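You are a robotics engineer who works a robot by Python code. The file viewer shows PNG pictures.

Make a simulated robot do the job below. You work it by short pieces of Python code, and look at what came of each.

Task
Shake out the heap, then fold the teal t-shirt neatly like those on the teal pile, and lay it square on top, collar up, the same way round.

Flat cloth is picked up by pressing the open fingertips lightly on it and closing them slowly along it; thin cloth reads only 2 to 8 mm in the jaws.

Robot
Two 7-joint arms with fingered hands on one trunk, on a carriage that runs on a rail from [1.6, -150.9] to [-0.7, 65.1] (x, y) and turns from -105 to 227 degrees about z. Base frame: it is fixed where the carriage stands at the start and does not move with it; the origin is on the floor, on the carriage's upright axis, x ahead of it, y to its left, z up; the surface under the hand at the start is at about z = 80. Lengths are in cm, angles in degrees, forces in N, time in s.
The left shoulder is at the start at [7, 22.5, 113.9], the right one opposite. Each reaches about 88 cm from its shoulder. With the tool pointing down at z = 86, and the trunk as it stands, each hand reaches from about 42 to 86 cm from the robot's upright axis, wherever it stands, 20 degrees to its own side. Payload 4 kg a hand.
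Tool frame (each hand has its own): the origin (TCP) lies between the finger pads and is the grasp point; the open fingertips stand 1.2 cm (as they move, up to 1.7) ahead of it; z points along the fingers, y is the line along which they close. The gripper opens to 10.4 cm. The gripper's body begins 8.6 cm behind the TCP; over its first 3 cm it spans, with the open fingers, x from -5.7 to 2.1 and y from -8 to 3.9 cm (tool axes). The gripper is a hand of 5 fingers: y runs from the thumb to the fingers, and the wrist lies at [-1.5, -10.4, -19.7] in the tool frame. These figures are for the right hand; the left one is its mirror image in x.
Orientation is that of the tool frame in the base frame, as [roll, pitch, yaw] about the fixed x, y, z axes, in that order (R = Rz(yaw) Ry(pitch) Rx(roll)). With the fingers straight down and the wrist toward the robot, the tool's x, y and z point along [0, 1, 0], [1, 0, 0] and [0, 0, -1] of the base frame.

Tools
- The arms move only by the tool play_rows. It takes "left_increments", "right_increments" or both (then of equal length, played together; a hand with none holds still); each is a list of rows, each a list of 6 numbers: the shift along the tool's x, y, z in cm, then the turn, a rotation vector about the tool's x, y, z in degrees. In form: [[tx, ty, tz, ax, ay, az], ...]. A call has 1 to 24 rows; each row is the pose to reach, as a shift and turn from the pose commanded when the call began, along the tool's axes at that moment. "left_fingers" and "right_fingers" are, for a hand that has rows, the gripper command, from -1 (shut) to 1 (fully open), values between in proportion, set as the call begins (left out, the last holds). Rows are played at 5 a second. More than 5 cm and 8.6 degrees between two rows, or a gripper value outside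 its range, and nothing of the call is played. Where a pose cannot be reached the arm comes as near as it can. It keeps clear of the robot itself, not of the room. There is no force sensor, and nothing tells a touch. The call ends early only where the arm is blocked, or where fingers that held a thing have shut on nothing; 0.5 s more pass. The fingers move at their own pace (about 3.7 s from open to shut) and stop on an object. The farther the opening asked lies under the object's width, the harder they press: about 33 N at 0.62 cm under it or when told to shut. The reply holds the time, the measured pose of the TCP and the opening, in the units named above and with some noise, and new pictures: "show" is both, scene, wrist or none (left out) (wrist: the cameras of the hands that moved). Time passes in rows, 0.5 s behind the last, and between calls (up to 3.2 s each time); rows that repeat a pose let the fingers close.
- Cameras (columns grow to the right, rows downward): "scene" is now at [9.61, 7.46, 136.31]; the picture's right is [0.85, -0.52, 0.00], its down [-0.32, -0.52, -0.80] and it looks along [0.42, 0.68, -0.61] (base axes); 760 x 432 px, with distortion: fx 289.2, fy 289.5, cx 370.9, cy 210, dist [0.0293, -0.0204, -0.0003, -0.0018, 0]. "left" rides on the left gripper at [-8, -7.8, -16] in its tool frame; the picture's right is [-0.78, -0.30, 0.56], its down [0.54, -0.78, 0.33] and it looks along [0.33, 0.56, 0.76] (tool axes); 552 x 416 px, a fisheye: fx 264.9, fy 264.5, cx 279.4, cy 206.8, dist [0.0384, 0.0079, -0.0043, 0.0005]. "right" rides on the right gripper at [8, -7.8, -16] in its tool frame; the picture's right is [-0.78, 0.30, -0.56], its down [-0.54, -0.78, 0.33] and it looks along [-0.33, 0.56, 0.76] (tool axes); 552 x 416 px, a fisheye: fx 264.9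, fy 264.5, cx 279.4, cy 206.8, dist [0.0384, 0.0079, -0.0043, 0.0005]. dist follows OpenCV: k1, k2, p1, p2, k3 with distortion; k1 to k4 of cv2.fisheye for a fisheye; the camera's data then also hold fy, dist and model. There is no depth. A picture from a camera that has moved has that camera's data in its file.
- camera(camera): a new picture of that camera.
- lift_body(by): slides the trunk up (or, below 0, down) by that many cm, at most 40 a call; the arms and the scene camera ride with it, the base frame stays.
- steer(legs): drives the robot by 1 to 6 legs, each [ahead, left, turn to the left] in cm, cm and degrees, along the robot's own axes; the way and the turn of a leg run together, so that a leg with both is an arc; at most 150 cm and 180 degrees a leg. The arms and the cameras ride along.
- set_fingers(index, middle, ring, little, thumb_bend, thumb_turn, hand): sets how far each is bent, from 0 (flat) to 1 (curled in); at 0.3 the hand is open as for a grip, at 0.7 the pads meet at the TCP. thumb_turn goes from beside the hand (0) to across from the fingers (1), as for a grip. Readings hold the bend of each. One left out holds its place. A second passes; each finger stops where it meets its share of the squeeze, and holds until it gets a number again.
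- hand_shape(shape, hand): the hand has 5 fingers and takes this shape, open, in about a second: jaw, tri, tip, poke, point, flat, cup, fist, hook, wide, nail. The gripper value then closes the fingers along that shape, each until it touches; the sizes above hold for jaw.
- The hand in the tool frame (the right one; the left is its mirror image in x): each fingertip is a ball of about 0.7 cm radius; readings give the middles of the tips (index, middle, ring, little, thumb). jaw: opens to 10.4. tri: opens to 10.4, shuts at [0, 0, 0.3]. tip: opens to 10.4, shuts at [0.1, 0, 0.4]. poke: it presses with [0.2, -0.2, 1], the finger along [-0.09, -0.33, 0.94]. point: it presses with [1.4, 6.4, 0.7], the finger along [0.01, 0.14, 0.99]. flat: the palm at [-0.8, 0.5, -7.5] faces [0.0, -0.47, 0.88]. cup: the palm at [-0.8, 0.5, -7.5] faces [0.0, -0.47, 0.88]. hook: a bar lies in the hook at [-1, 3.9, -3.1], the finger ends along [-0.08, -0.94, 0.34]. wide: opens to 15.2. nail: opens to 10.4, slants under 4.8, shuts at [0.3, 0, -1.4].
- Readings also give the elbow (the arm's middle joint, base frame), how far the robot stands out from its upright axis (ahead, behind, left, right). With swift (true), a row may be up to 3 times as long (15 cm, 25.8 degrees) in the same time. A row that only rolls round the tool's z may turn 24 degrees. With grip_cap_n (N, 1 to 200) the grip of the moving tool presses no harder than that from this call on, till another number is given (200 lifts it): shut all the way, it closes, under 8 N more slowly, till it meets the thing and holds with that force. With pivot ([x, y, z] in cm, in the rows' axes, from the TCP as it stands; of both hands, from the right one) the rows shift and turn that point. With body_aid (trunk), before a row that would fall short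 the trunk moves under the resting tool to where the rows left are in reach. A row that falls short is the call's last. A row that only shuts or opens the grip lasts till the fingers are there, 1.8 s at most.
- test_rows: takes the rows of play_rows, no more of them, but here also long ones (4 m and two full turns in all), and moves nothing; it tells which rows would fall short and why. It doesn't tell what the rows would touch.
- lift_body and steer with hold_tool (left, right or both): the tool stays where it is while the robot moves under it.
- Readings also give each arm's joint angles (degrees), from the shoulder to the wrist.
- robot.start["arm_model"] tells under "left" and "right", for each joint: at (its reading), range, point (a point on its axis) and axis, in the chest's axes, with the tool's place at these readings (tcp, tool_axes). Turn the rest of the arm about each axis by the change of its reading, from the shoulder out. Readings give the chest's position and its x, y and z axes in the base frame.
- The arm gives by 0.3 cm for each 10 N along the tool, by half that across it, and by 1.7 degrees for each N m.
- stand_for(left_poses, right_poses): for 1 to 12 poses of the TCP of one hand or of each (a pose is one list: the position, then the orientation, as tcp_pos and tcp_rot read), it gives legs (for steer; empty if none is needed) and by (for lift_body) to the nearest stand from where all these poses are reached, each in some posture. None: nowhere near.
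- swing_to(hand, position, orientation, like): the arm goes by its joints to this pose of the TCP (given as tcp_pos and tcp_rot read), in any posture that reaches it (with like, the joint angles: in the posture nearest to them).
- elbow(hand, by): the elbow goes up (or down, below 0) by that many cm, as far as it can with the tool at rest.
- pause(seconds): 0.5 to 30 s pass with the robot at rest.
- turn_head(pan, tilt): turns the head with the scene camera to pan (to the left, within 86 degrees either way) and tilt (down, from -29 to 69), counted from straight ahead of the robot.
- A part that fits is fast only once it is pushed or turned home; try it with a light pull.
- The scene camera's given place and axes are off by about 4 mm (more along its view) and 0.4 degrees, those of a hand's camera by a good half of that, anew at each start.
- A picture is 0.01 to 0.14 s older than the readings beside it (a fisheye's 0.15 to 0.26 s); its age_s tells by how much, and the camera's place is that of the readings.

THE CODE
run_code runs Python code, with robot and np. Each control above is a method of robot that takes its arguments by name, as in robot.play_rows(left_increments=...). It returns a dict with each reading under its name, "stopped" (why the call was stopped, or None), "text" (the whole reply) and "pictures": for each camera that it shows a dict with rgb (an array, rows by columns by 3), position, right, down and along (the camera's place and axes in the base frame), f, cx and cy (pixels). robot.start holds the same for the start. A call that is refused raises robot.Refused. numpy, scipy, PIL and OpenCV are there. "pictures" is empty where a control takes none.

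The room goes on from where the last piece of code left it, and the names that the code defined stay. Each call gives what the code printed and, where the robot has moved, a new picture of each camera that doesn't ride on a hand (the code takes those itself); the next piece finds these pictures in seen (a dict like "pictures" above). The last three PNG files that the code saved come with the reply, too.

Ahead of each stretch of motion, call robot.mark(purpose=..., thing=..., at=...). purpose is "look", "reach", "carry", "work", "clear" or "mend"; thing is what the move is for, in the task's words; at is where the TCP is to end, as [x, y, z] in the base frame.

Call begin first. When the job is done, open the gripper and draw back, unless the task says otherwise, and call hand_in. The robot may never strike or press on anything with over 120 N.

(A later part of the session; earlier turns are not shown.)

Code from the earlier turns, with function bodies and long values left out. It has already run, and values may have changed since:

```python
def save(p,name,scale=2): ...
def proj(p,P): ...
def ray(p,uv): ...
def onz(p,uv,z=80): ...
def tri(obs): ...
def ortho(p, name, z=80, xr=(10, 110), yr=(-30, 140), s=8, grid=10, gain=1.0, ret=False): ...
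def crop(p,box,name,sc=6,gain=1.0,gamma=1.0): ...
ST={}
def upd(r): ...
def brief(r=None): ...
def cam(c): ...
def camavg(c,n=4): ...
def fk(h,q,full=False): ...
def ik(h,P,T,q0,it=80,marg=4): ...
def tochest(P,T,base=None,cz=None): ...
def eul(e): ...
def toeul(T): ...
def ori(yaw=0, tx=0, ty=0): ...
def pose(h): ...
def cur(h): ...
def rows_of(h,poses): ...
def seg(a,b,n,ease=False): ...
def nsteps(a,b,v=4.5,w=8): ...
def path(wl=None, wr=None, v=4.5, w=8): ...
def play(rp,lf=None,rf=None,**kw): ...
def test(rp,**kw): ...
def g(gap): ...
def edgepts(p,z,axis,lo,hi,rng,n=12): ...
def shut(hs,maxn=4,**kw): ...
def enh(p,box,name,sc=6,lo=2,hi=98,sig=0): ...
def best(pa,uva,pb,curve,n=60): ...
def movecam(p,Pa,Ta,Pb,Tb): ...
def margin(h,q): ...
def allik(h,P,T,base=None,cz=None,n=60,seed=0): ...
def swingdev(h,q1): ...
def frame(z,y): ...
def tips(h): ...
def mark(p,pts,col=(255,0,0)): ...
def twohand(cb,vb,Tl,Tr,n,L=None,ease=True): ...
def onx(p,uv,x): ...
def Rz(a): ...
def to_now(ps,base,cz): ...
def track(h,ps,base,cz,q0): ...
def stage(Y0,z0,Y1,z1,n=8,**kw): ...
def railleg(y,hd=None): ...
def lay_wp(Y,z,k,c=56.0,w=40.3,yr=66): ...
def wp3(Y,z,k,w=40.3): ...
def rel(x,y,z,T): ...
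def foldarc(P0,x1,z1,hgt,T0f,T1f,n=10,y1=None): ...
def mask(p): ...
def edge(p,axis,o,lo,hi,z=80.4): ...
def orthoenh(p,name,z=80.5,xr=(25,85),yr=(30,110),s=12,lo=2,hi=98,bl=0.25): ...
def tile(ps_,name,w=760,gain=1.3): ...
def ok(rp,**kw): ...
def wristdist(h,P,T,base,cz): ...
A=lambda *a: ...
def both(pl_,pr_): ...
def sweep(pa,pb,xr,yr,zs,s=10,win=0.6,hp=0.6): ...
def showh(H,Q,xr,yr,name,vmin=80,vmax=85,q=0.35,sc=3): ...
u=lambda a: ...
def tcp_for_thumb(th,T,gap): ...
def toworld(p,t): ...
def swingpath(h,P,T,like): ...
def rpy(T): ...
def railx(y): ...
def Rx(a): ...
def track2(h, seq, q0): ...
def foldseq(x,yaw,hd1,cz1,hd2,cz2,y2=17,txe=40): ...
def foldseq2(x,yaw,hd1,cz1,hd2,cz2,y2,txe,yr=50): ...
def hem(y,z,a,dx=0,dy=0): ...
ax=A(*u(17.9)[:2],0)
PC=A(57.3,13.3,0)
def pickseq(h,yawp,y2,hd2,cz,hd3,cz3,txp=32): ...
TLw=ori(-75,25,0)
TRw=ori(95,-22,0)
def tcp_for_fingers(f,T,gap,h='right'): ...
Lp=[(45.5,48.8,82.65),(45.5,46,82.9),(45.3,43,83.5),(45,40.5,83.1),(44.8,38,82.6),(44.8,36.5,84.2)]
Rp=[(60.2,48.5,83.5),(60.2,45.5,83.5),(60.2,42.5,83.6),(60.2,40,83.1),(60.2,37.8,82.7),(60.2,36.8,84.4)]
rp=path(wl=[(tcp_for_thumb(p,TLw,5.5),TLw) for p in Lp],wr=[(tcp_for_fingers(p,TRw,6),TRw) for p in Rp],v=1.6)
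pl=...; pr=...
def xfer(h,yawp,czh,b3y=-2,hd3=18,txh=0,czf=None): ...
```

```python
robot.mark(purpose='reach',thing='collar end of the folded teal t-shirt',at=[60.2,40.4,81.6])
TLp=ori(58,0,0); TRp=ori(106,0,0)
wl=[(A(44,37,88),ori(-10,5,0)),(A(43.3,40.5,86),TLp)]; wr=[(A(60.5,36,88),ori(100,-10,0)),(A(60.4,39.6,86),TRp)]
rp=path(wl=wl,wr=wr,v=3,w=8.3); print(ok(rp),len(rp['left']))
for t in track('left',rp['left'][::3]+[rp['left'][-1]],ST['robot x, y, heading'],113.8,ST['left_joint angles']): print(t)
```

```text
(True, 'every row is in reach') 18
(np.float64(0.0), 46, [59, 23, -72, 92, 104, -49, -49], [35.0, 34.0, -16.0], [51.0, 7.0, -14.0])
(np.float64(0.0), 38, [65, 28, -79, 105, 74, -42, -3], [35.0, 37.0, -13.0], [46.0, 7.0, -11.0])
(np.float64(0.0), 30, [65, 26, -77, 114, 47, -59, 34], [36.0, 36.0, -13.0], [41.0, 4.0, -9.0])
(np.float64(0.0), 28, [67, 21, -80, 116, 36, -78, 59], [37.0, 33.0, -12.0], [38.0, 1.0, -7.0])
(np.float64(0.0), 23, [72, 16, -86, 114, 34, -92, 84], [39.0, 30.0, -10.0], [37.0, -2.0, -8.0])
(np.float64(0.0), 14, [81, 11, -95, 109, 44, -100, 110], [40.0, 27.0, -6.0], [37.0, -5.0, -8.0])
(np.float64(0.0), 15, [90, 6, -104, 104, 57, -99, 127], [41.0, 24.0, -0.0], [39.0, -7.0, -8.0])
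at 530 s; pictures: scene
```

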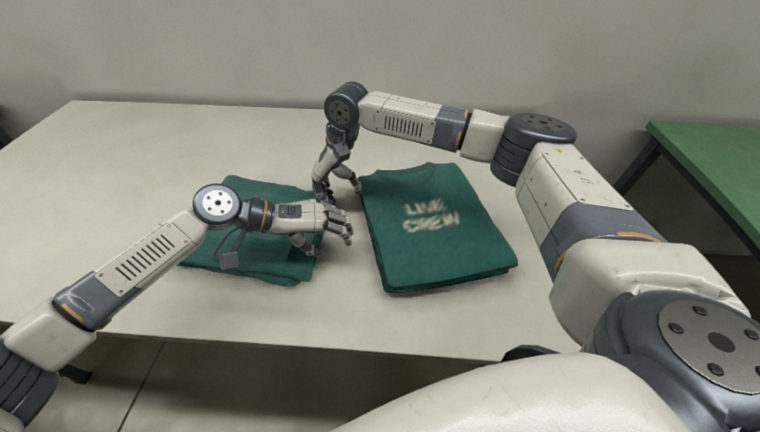

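```python
play(rp,lf=g(5.2),rf=g(5.2)); brief(); print(tips('left').round(1),tips('right').round(1))
pl=camavg('left',5); pr=camavg('right',5); ps=camavg('scene',4); tile([pl,pr],'h.png'); ortho(pl,'ol.png',80.6,(34,72),(30,76),22,gain=1.3); ortho(pr,'or.png',80.6,(34,72),(30,76),22,gain=1.3)
```

```text
t 534.3 stopped None base [-0.4, 19.32, 30.1] chest [-0.2, 19.41, 113.87]
  left [43.31, 40.47, 85.98] [-180.0, 0.1, 147.9] gap 5.26 q [72.7, 7.5, -87.4, 104.1, 40.4, -112.9, 115.4] elb [21.5, 60.8, 103.9]
  right [60.53, 39.54, 85.94] [-179.9, -0.2, -164.0] gap 5.17 q [69.7, 34.6, -69.3, 73.5, 97.1, -66.1, -45.5] elb [49.8, 1.7, 104.4]
[[45.6 43.  85.6]
 [44.2 43.8 85.6]
 [42.7 44.7 86. ]
 [41.7 45.8 87.2]
 [41.5 37.7 85.6]] [[59.1 42.6 85.5]
 [60.7 43.1 85.5]
 [62.2 43.6 85.8]
 [63.6 44.2 87.1]
 [61.4 36.2 85.7]]
at 534 s; pictures: scene, h.png, ol.png, or.png
```

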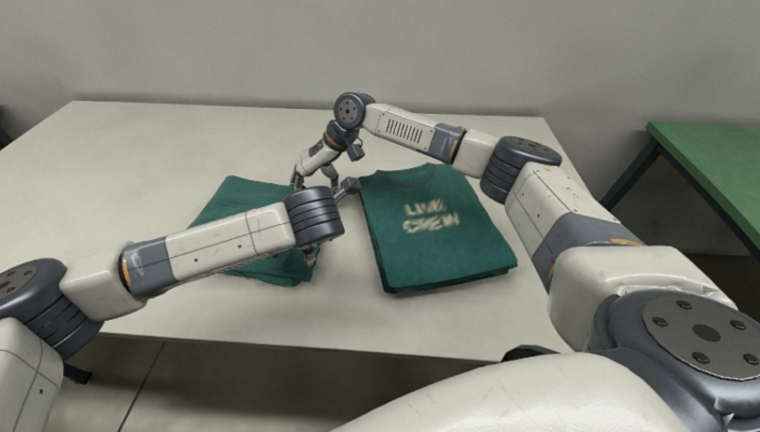

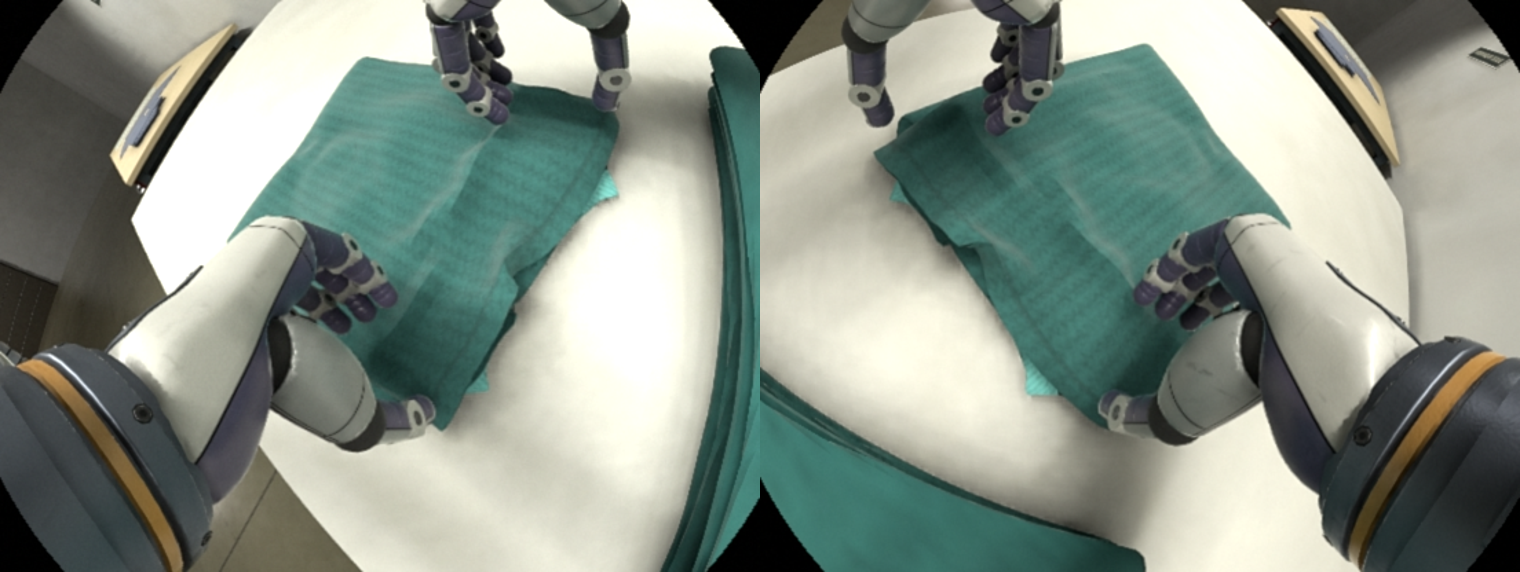

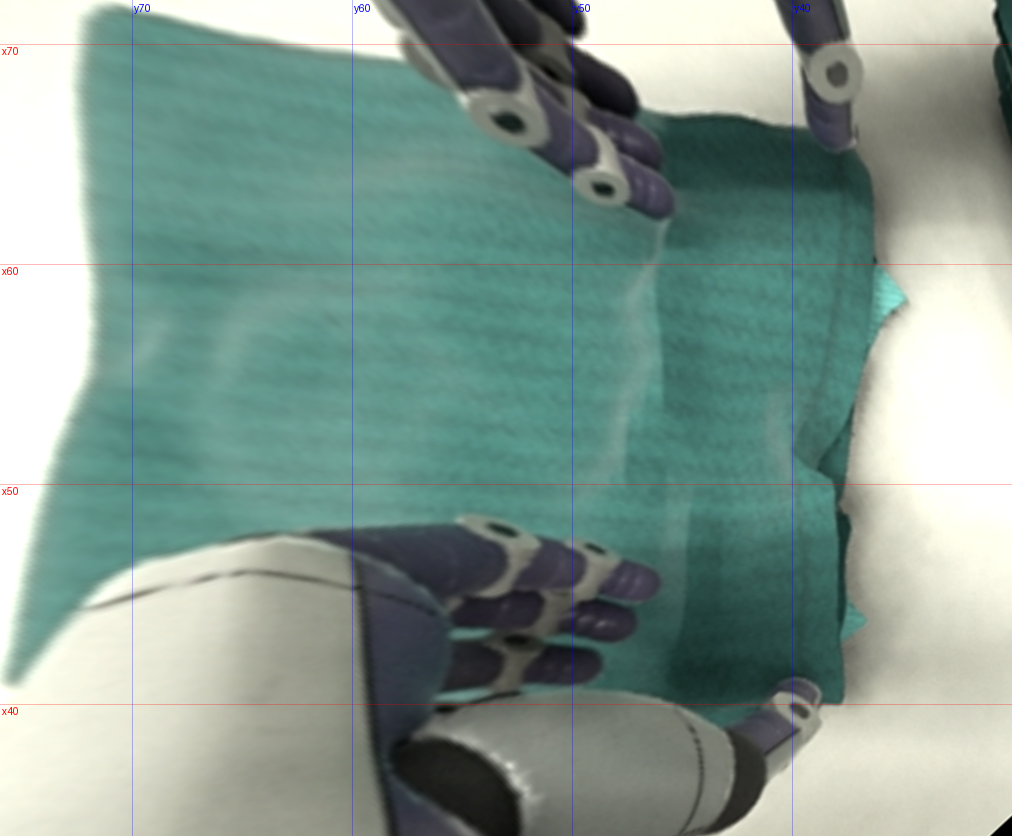

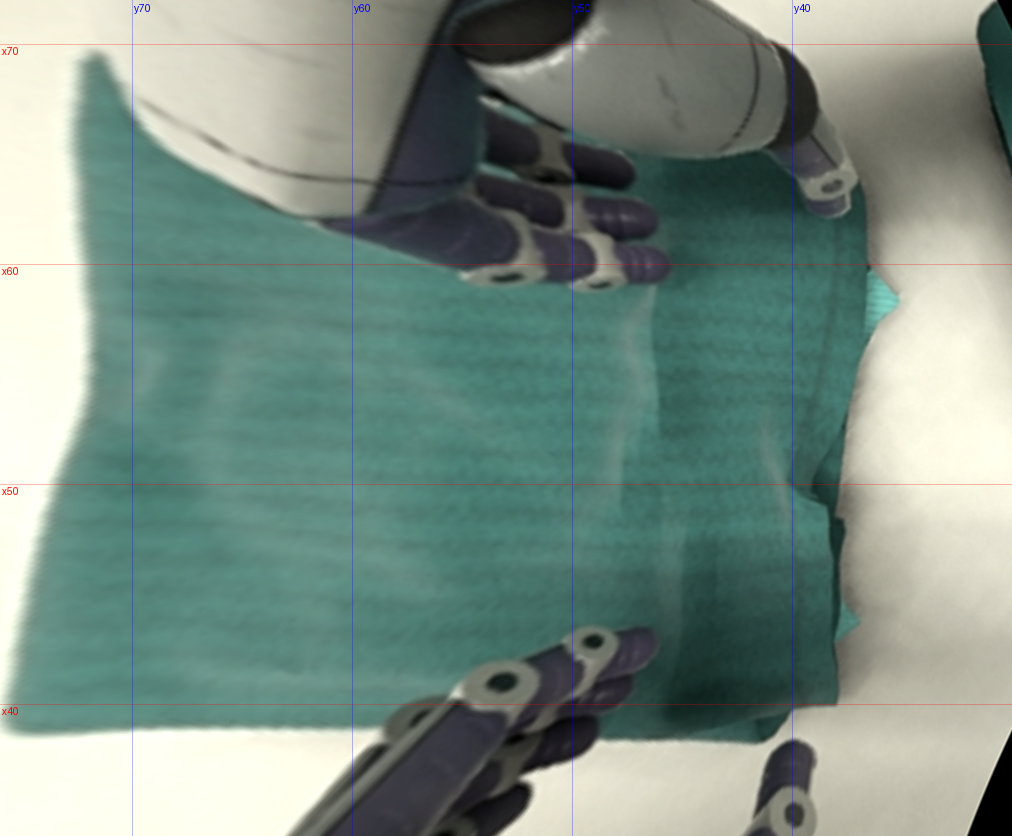

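```python
xr=(38,68); yr=(33,74)
H,Q=sweep(pl,pr,xr,yr,np.arange(79.6,86,0.1),win=0.7); showh(H,Q,xr,yr,'hh.png',vmax=85,sc=3)
crop(pl,(270,90,480,330),'c1.png',4,1.5); crop(pr,(70,90,290,330),'c2.png',4,1.5)
```

```text
at 534 s; pictures: hh.png, c1.png, c2.png
```

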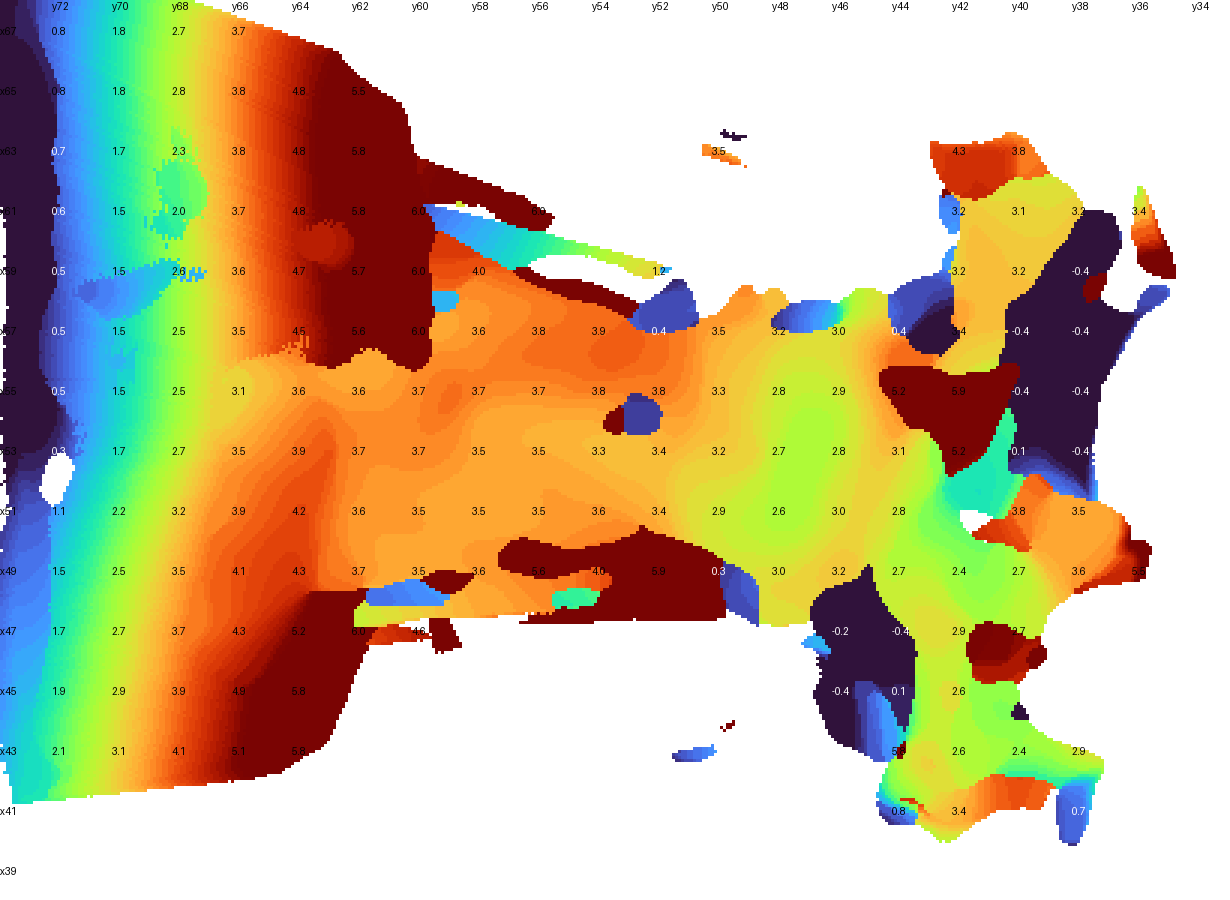

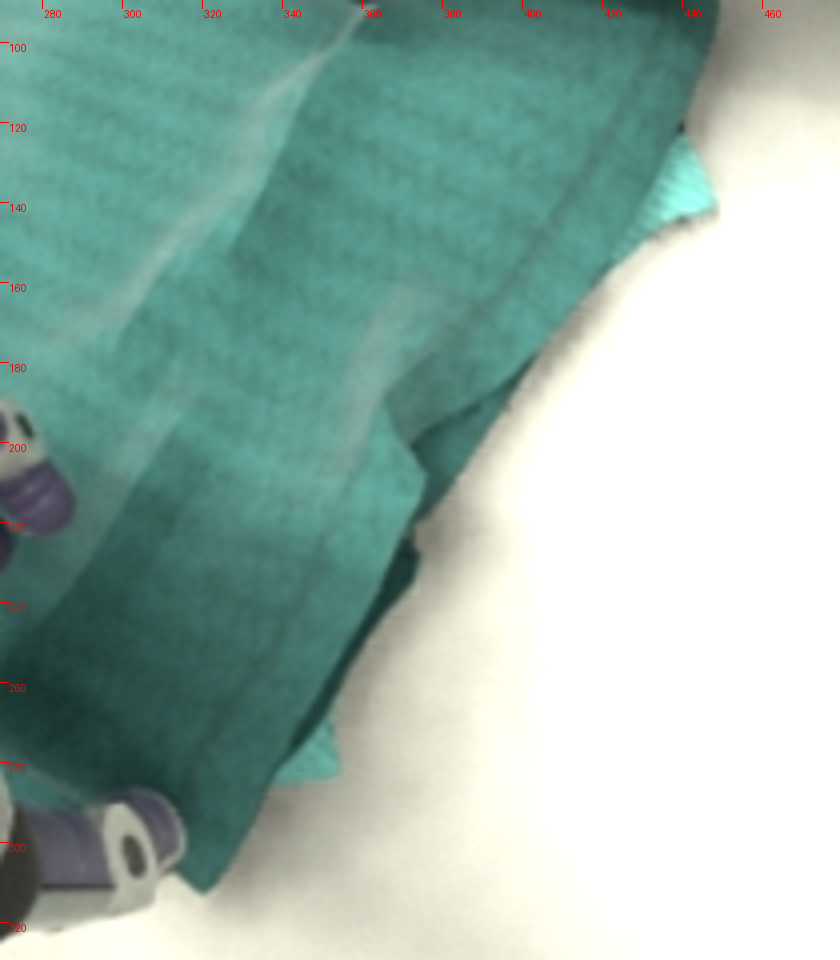

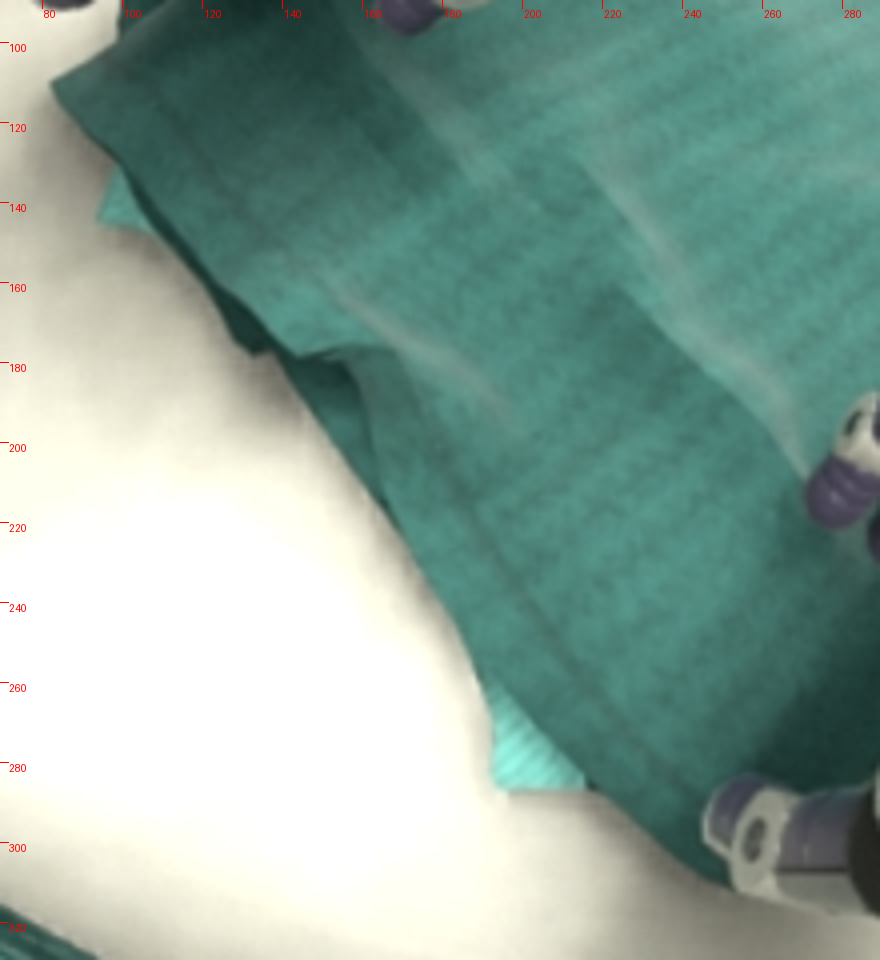

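```python
def grip_pose(fc,yaw,cc,zt):
    # fc: centre of the finger pads; thumb is cc away at height zt
    tx=np.degrees(np.arcsin((fc[2]-zt)/cc)); T=ori(yaw,tx,0)
    return np.array(fc,float)-T@np.array([0,cc/2,0.33]),T
FL=A(44.3,44.1,81.7); FR=A(59.6,43.2,81.7); YL=63; YR=106
gl0=grip_pose(FL,YL,8.55,80.62); gr0=grip_pose(FR,YR,8.55,80.62)
print(gl0[0],gr0[0],gl0[0]+gl0[1]@A(0,-4.28,0.3),gr0[0]+gr0[1]@A(0,-4.28,0.3))
up=A(0,0,2.8)
rp=path(wl=[(gl0[0]+up,gl0[1]),gl0],wr=[(gr0[0]+up,gr0[1]),gr0],v=[1.0,1.0],w=4); print(ok(rp),len(rp['left']))
gl1=grip_pose(FL,YL,4.6,80.65); gl2=grip_pose(FL,YL,3.3,80.7)
print(ok(path(wl=[gl0,gl1,gl2,(gl2[0]+A(0,5,9),ori(YL,10,0))],v=2)))
if ok(rp)[0]:
    play(rp,lf=g(7.0),rf=g(7.0)); brief(); print(tips('left').round(2),tips('right').round(2))
    pl=camavg('left',3); pr=camavg('right',3); crop(pl,(200,130,440,370),'c1.png',4,1.5); crop(pr,(120,130,360,370),'c2.png',4,1.5)
```

```text
[42.3558121  40.28431641 81.48735673] [60.78040094 39.08345272 81.48735673] [40.44550052 36.53511883 80.64912812] [61.94023409 35.03863383 80.64912812]
(True, 'every row is in reach') 6
(True, 'every row is in reach')
t 536.1 stopped None base [-0.4, 19.32, 30.1] chest [-0.27, 19.38, 113.91]
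  left [42.36, 40.24, 81.72] [173.0, 0.2, 153.2] gap 6.88 q [78.6, 2.7, -103.6, 101.6, 44.1, -109.8, 132.5] elb [23.7, 58.7, 106.7]
  right [60.92, 39.02, 81.65] [172.8, 0.1, -164.0] gap 6.73 q [62.1, 35.9, -65.8, 71.0, 101.8, -59.9, -55.6] elb [48.6, 0.2, 101.2]
[[44.91 43.73 81.81]
 [43.28 44.58 81.82]
 [41.72 45.21 82.24]
 [40.41 45.54 83.47]
 [40.48 36.48 80.93]] [[59.21 42.92 81.78]
 [60.77 43.34 81.8 ]
 [62.45 43.81 82.09]
 [63.8  44.22 83.54]
 [62.09 34.94 80.73]]
at 536 s; pictures: scene, c1.png, c2.png
```

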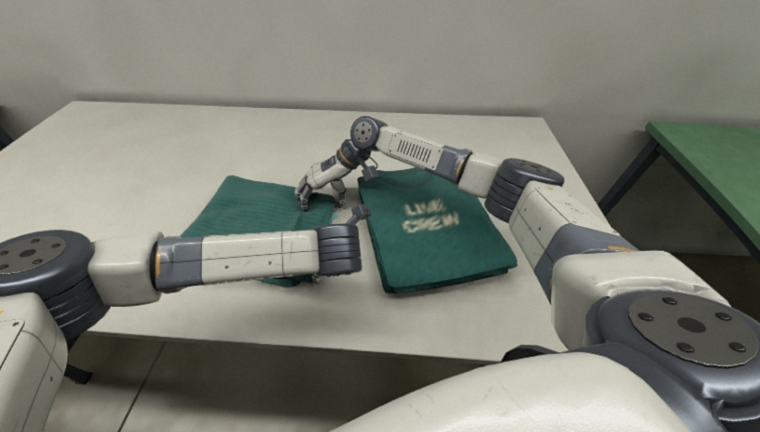

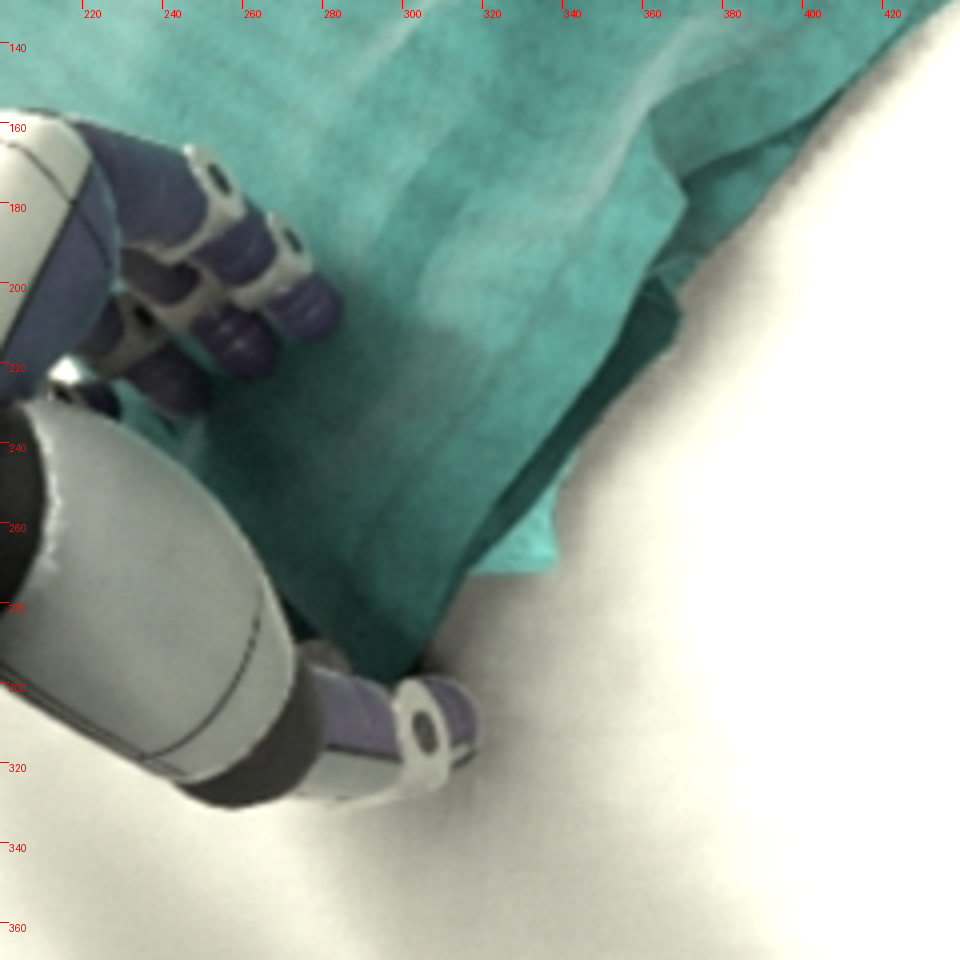

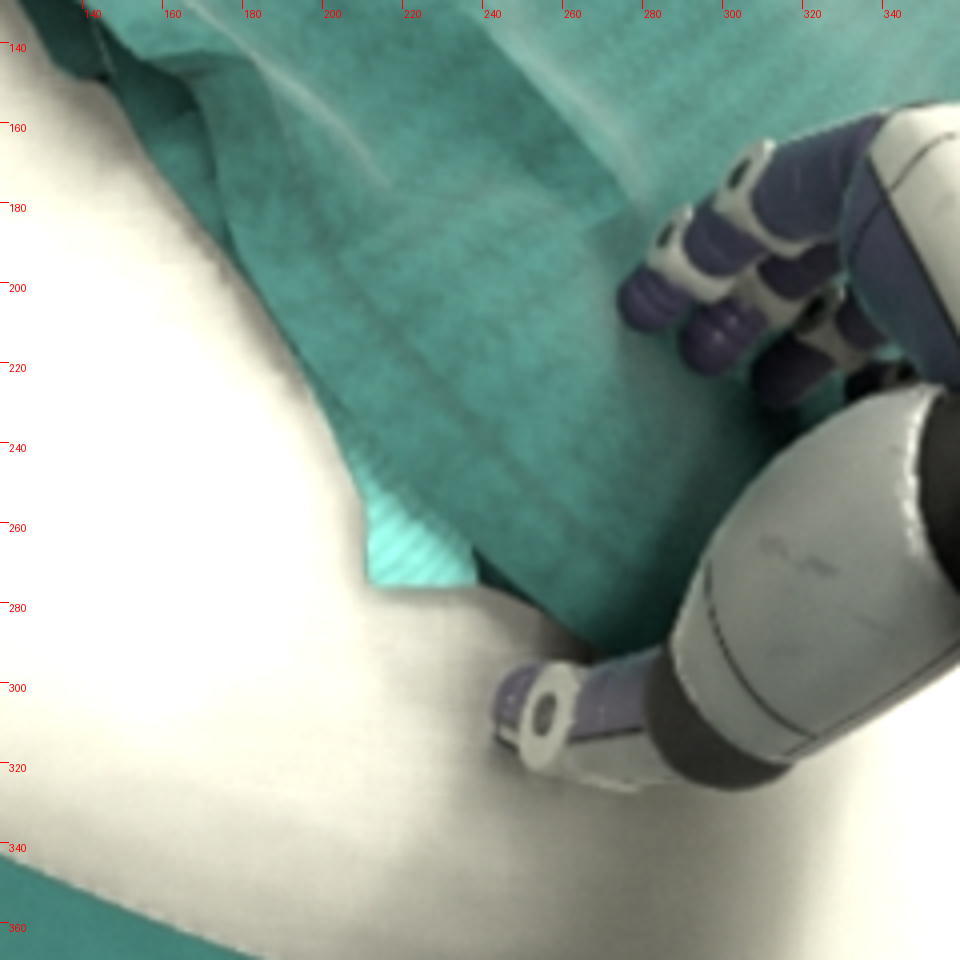

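```python
def stage(ccs,zl,zr,dF=0):
    n=len(ccs); L=[];R=[]
    for i,cc in enumerate(ccs):
        s=(i+1)/n
        L.append(grip_pose(FL-dF*s*A(*u(YL)[:2],0)+A(0,0,-0.1),YL,cc,zl)); R.append(grip_pose(FR-dF*s*A(*u(YR)[:2],0),YR,cc,zr))
    return {'left':L,'right':R}
rp=stage(np.linspace(7.8,4.7,6),80.45,80.58,dF=0.2); print(ok(rp))
play(rp,lf=g(3.1),rf=g(3.1)); brief(); print(tips('left').round(2),tips('right').round(2))
pl=camavg('left',3); pr=camavg('right',3); crop(pl,(200,130,440,370),'c1.png',4,1.6); crop(pr,(120,130,360,370),'c2.png',4,1.6)
```

```text
(True, 'every row is in reach')
t 537.9 stopped None base [-0.4, 19.32, 30.1] chest [-0.26, 19.37, 113.89]
  left [43.17, 41.73, 81.57] [165.7, 0.1, 153.0] gap 1.77 q [79.1, 1.1, -107.5, 100.3, 39.7, -112.1, 133.4] elb [24.1, 57.9, 106.9]
  right [60.39, 40.59, 81.62] [166.1, 0.0, -163.9] gap 1.66 q [58.7, 35.0, -62.0, 69.8, 106.0, -57.6, -60.6] elb [47.9, 0.3, 99.7]
[[44.2  42.64 81.59]
 [42.72 43.36 81.69]
 [41.16 43.93 81.75]
 [39.69 44.35 82.99]
 [42.84 40.75 81.31]] [[59.4  41.67 81.68]
 [61.1  42.19 81.64]
 [62.8  42.54 81.73]
 [64.15 42.68 83.14]
 [60.53 39.82 81.25]]
at 539 s; pictures: scene, c1.png, c2.png
```

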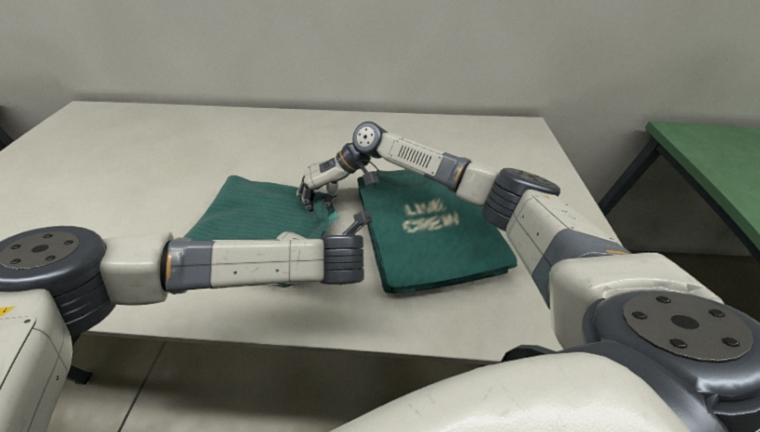

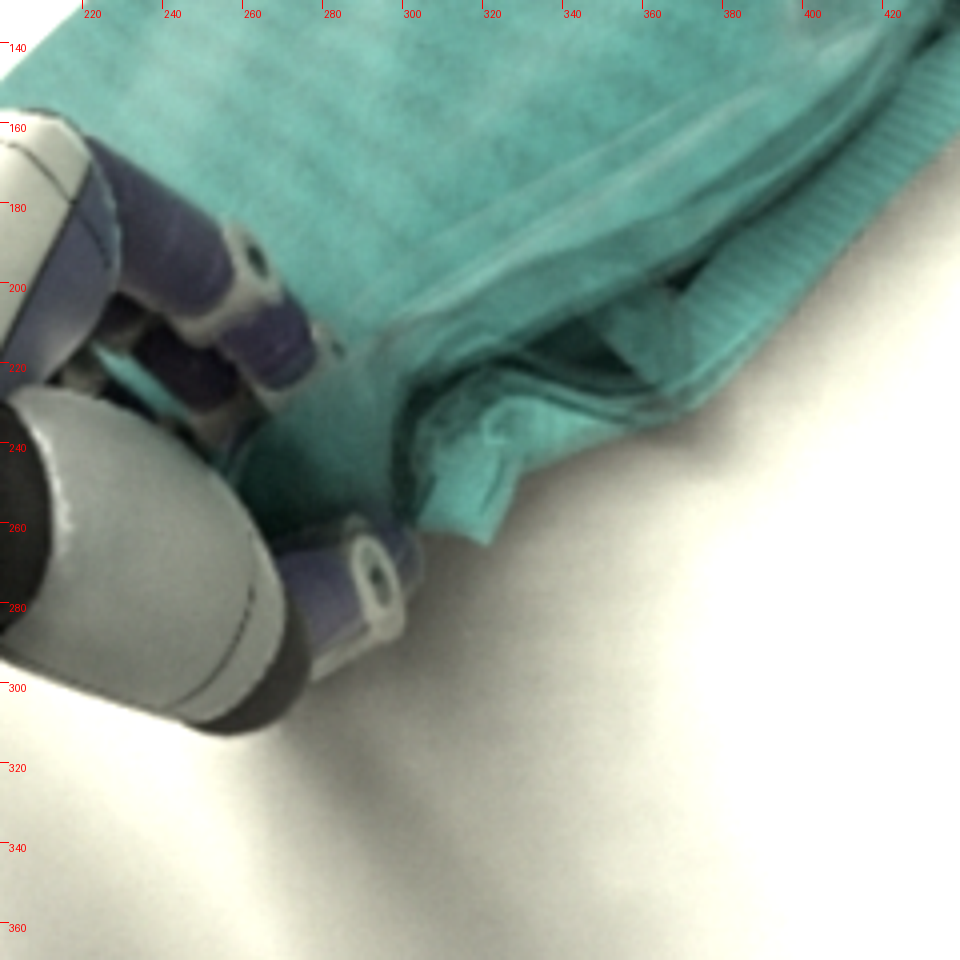

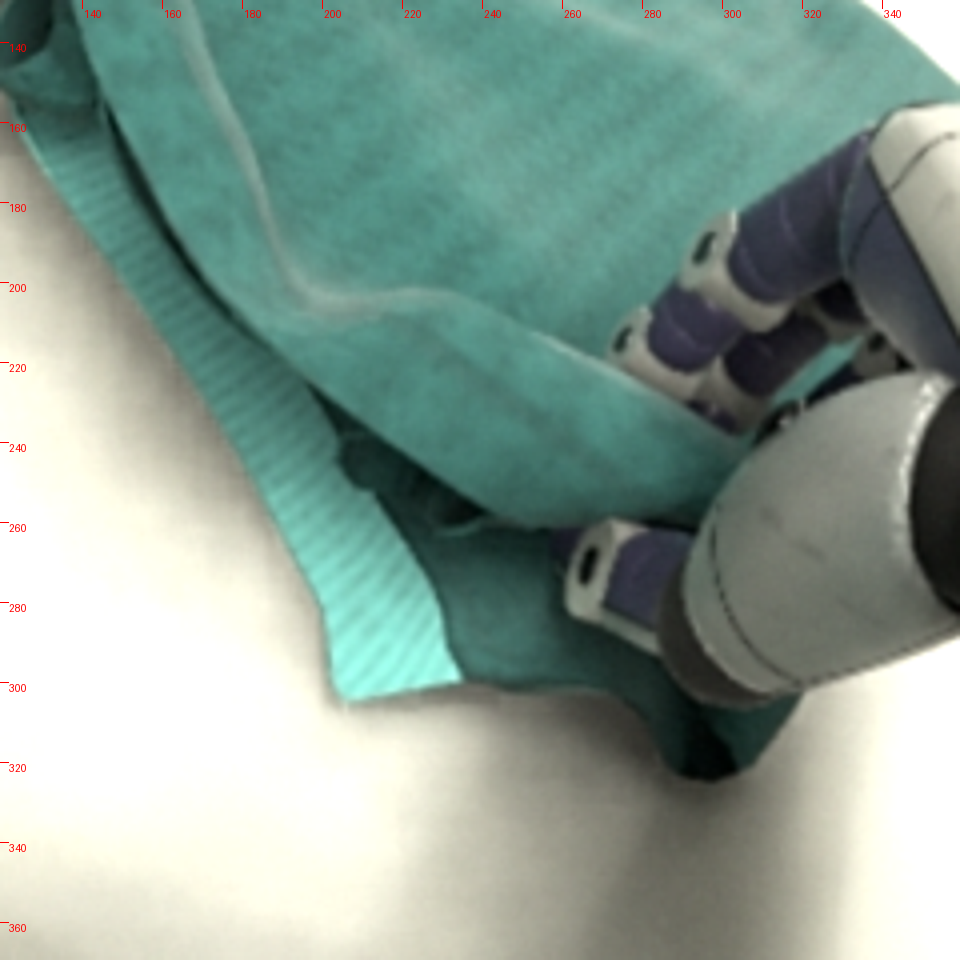

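```python
print(ST['left_fingertips'],ST['right_fingertips'],ST['right_bend'])
pl=camavg('left',5); pr=camavg('right',5)
print(onz(pr,(205.5,304),80.3),onz(pr,(235,300),80.3),onz(pr,(273,302),80.3),onz(pr,(295,324),80.3))
ortho(pl,'ol.png',80.5,(38,72),(30,56),30,gain=1.5); ortho(pr,'or.png',80.5,(38,72),(30,56),30,gain=1.5)
crop(pl,(330,20,530,220),'c1.png',5,1.6)
```

```text
[[-0.51, 1.24, 0.3], [1.14, 1.24, 0.19], [2.79, 1.06, 0.08], [4.29, 1.08, -1.2], [-0.15, -1.06, 0.0]] [[0.65, 1.29, 0.26], [-1.13, 1.31, 0.3], [-2.86, 1.2, 0.18], [-4.19, 1.3, -1.24], [0.08, -0.84, 0.17]] [0.68, 0.66, 0.67, 0.67, 0.65, 1.0]
[58.61007755 34.70120111 80.3       ] [60.03320259 36.32704703 80.3       ] [62.50901089 38.25814484 80.3       ] [64.93419235 38.011605   80.3       ]
at 539 s; pictures: ol.png, or.png, c1.png
```

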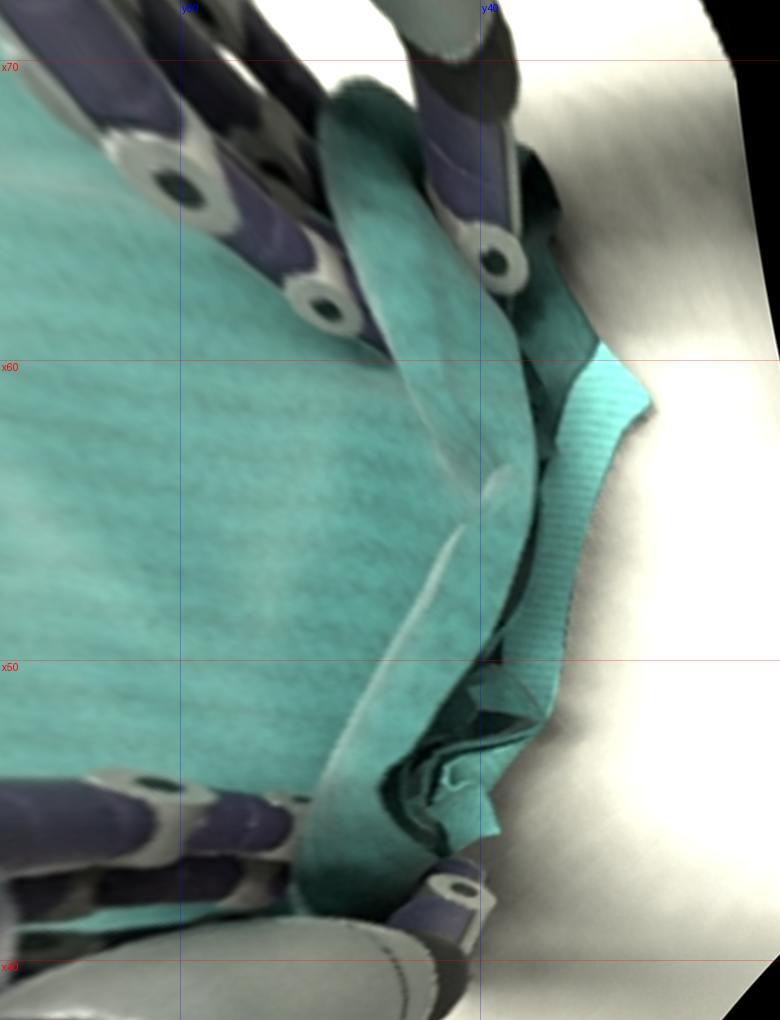

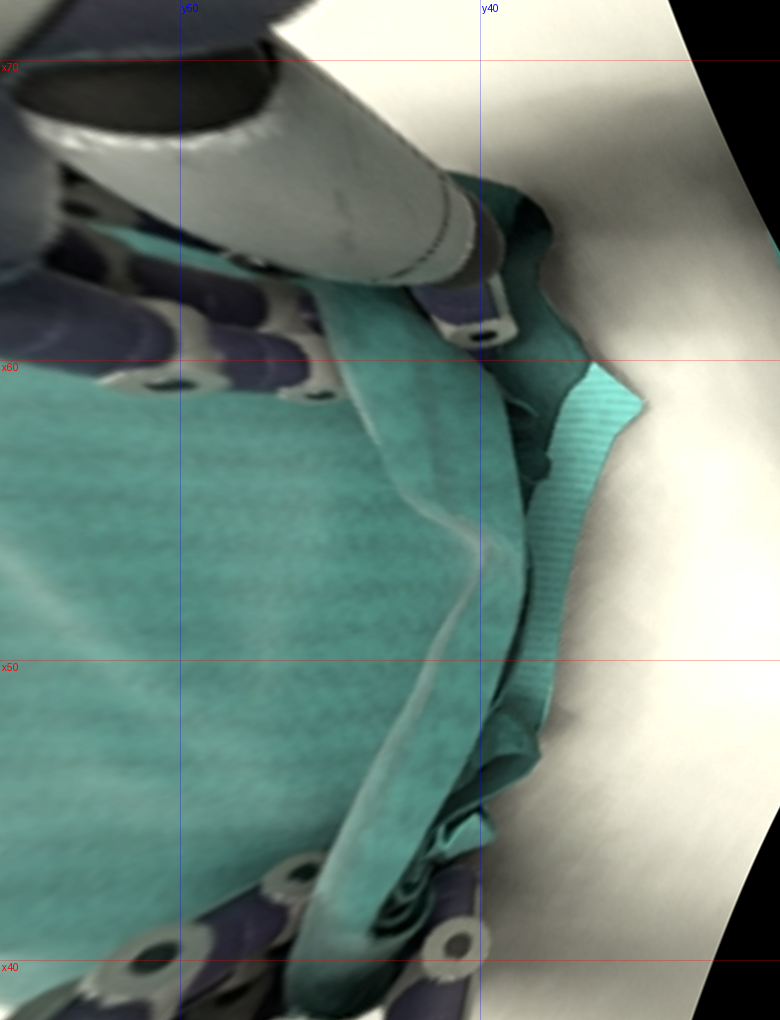

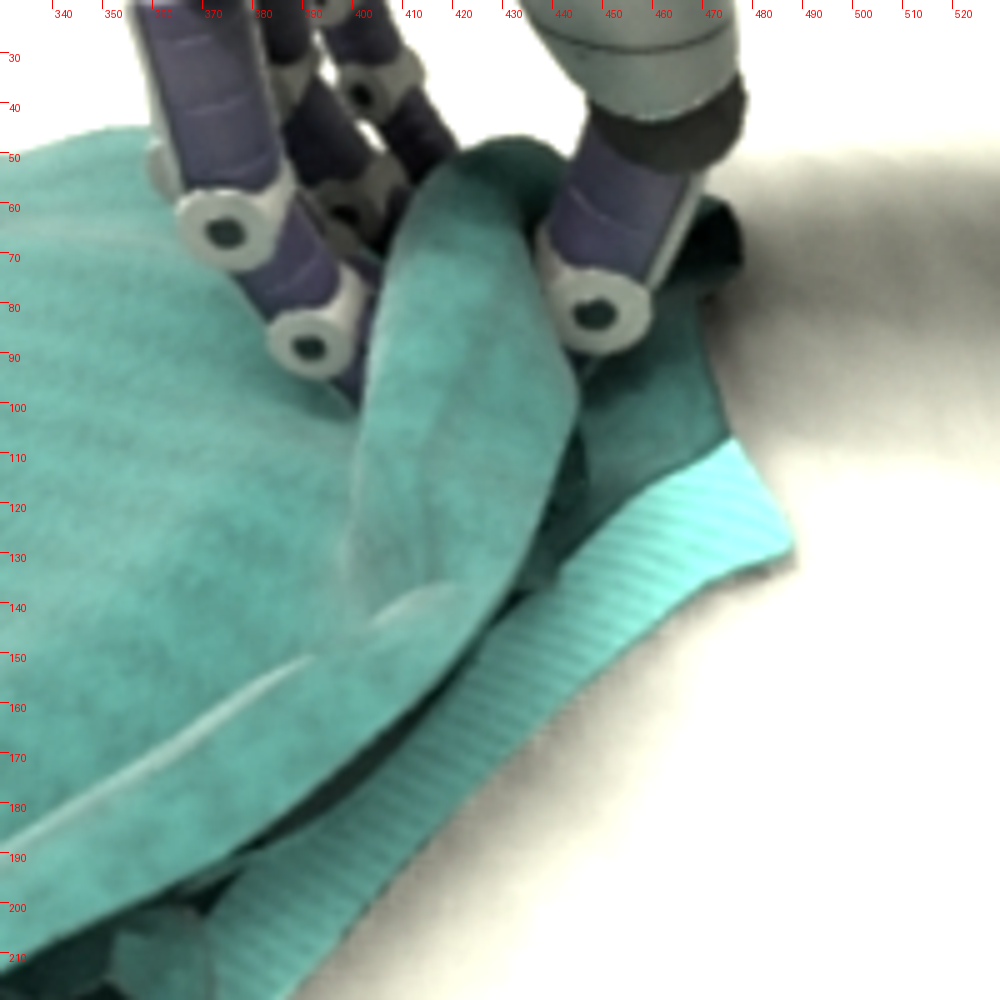

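```python
robot.mark(purpose='mend',thing='far shoulder of the folded t-shirt (pinch missed the lowest layers)',at=[60.3,41.2,81.4])
FR=A(59.3,44.9,81.5)
gr0=grip_pose(FR,YR,7.9,80.55); print(gr0[0],gr0[0]+gr0[1]@A(0,-3.95,0.3))
Pl,Tl=cur('left'); Pr,Tr=cur('right')
L=[(Pl,Tl)]*3+seg((Pl,Tl),(Pl+A(0.2,0.6,2.6),Tl),4)+[(Pl+A(0.2,0.6,2.6),Tl)]*3
mid=(gr0[0]+A(0,-0.2,1.5),gr0[1])
R=seg((Pr,Tr),(Pr+A(0,0,0.7),Tr),2)+seg((Pr+A(0,0,0.7),Tr),mid,5)+seg(mid,gr0,3)
rp={'left':L,'right':R}; print(ok(rp))
play(rp,lf=-1,rf=g(6.4)); brief(); print(ST['left_fingertips'],tips('right').round(2))
pl=camavg('left',4); pr=camavg('right',4); crop(pl,(230,20,530,330),'c1.png',4,1.6); crop(pr,(60,80,360,370),'c2.png',4,1.6)
```

```text
[60.39180492 41.09242376 81.35260528] [61.46272769 37.35767222 80.5797823 ]
(True, 'every row is in reach')
t 541.9 stopped None base [-0.4, 19.32, 30.1] chest [-0.26, 19.37, 113.81]
  left [43.5, 42.41, 83.93] [165.8, -0.1, 153.0] gap 0.0 q [83.2, 1.9, -106.9, 101.8, 43.5, -111.9, 133.1] elb [24.3, 58.5, 109.2]
  right [60.5, 41.07, 81.63] [172.8, -0.1, -163.9] gap 2.81 q [62.6, 32.9, -65.6, 69.0, 100.4, -60.0, -54.5] elb [48.6, 2.0, 100.9]
[[-0.68, 0.65, 0.51], [1.22, 0.4, 0.49], [2.72, -0.04, -0.04], [4.21, 0.22, -1.22], [-0.24, -1.08, 0.31]] [[59.41 42.73 81.4 ]
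 [60.95 43.33 81.61]
 [62.79 43.32 81.65]
 [64.24 43.81 83.1 ]
 [61.11 39.13 81.13]]
at 542 s; pictures: scene, c1.png, c2.png
```

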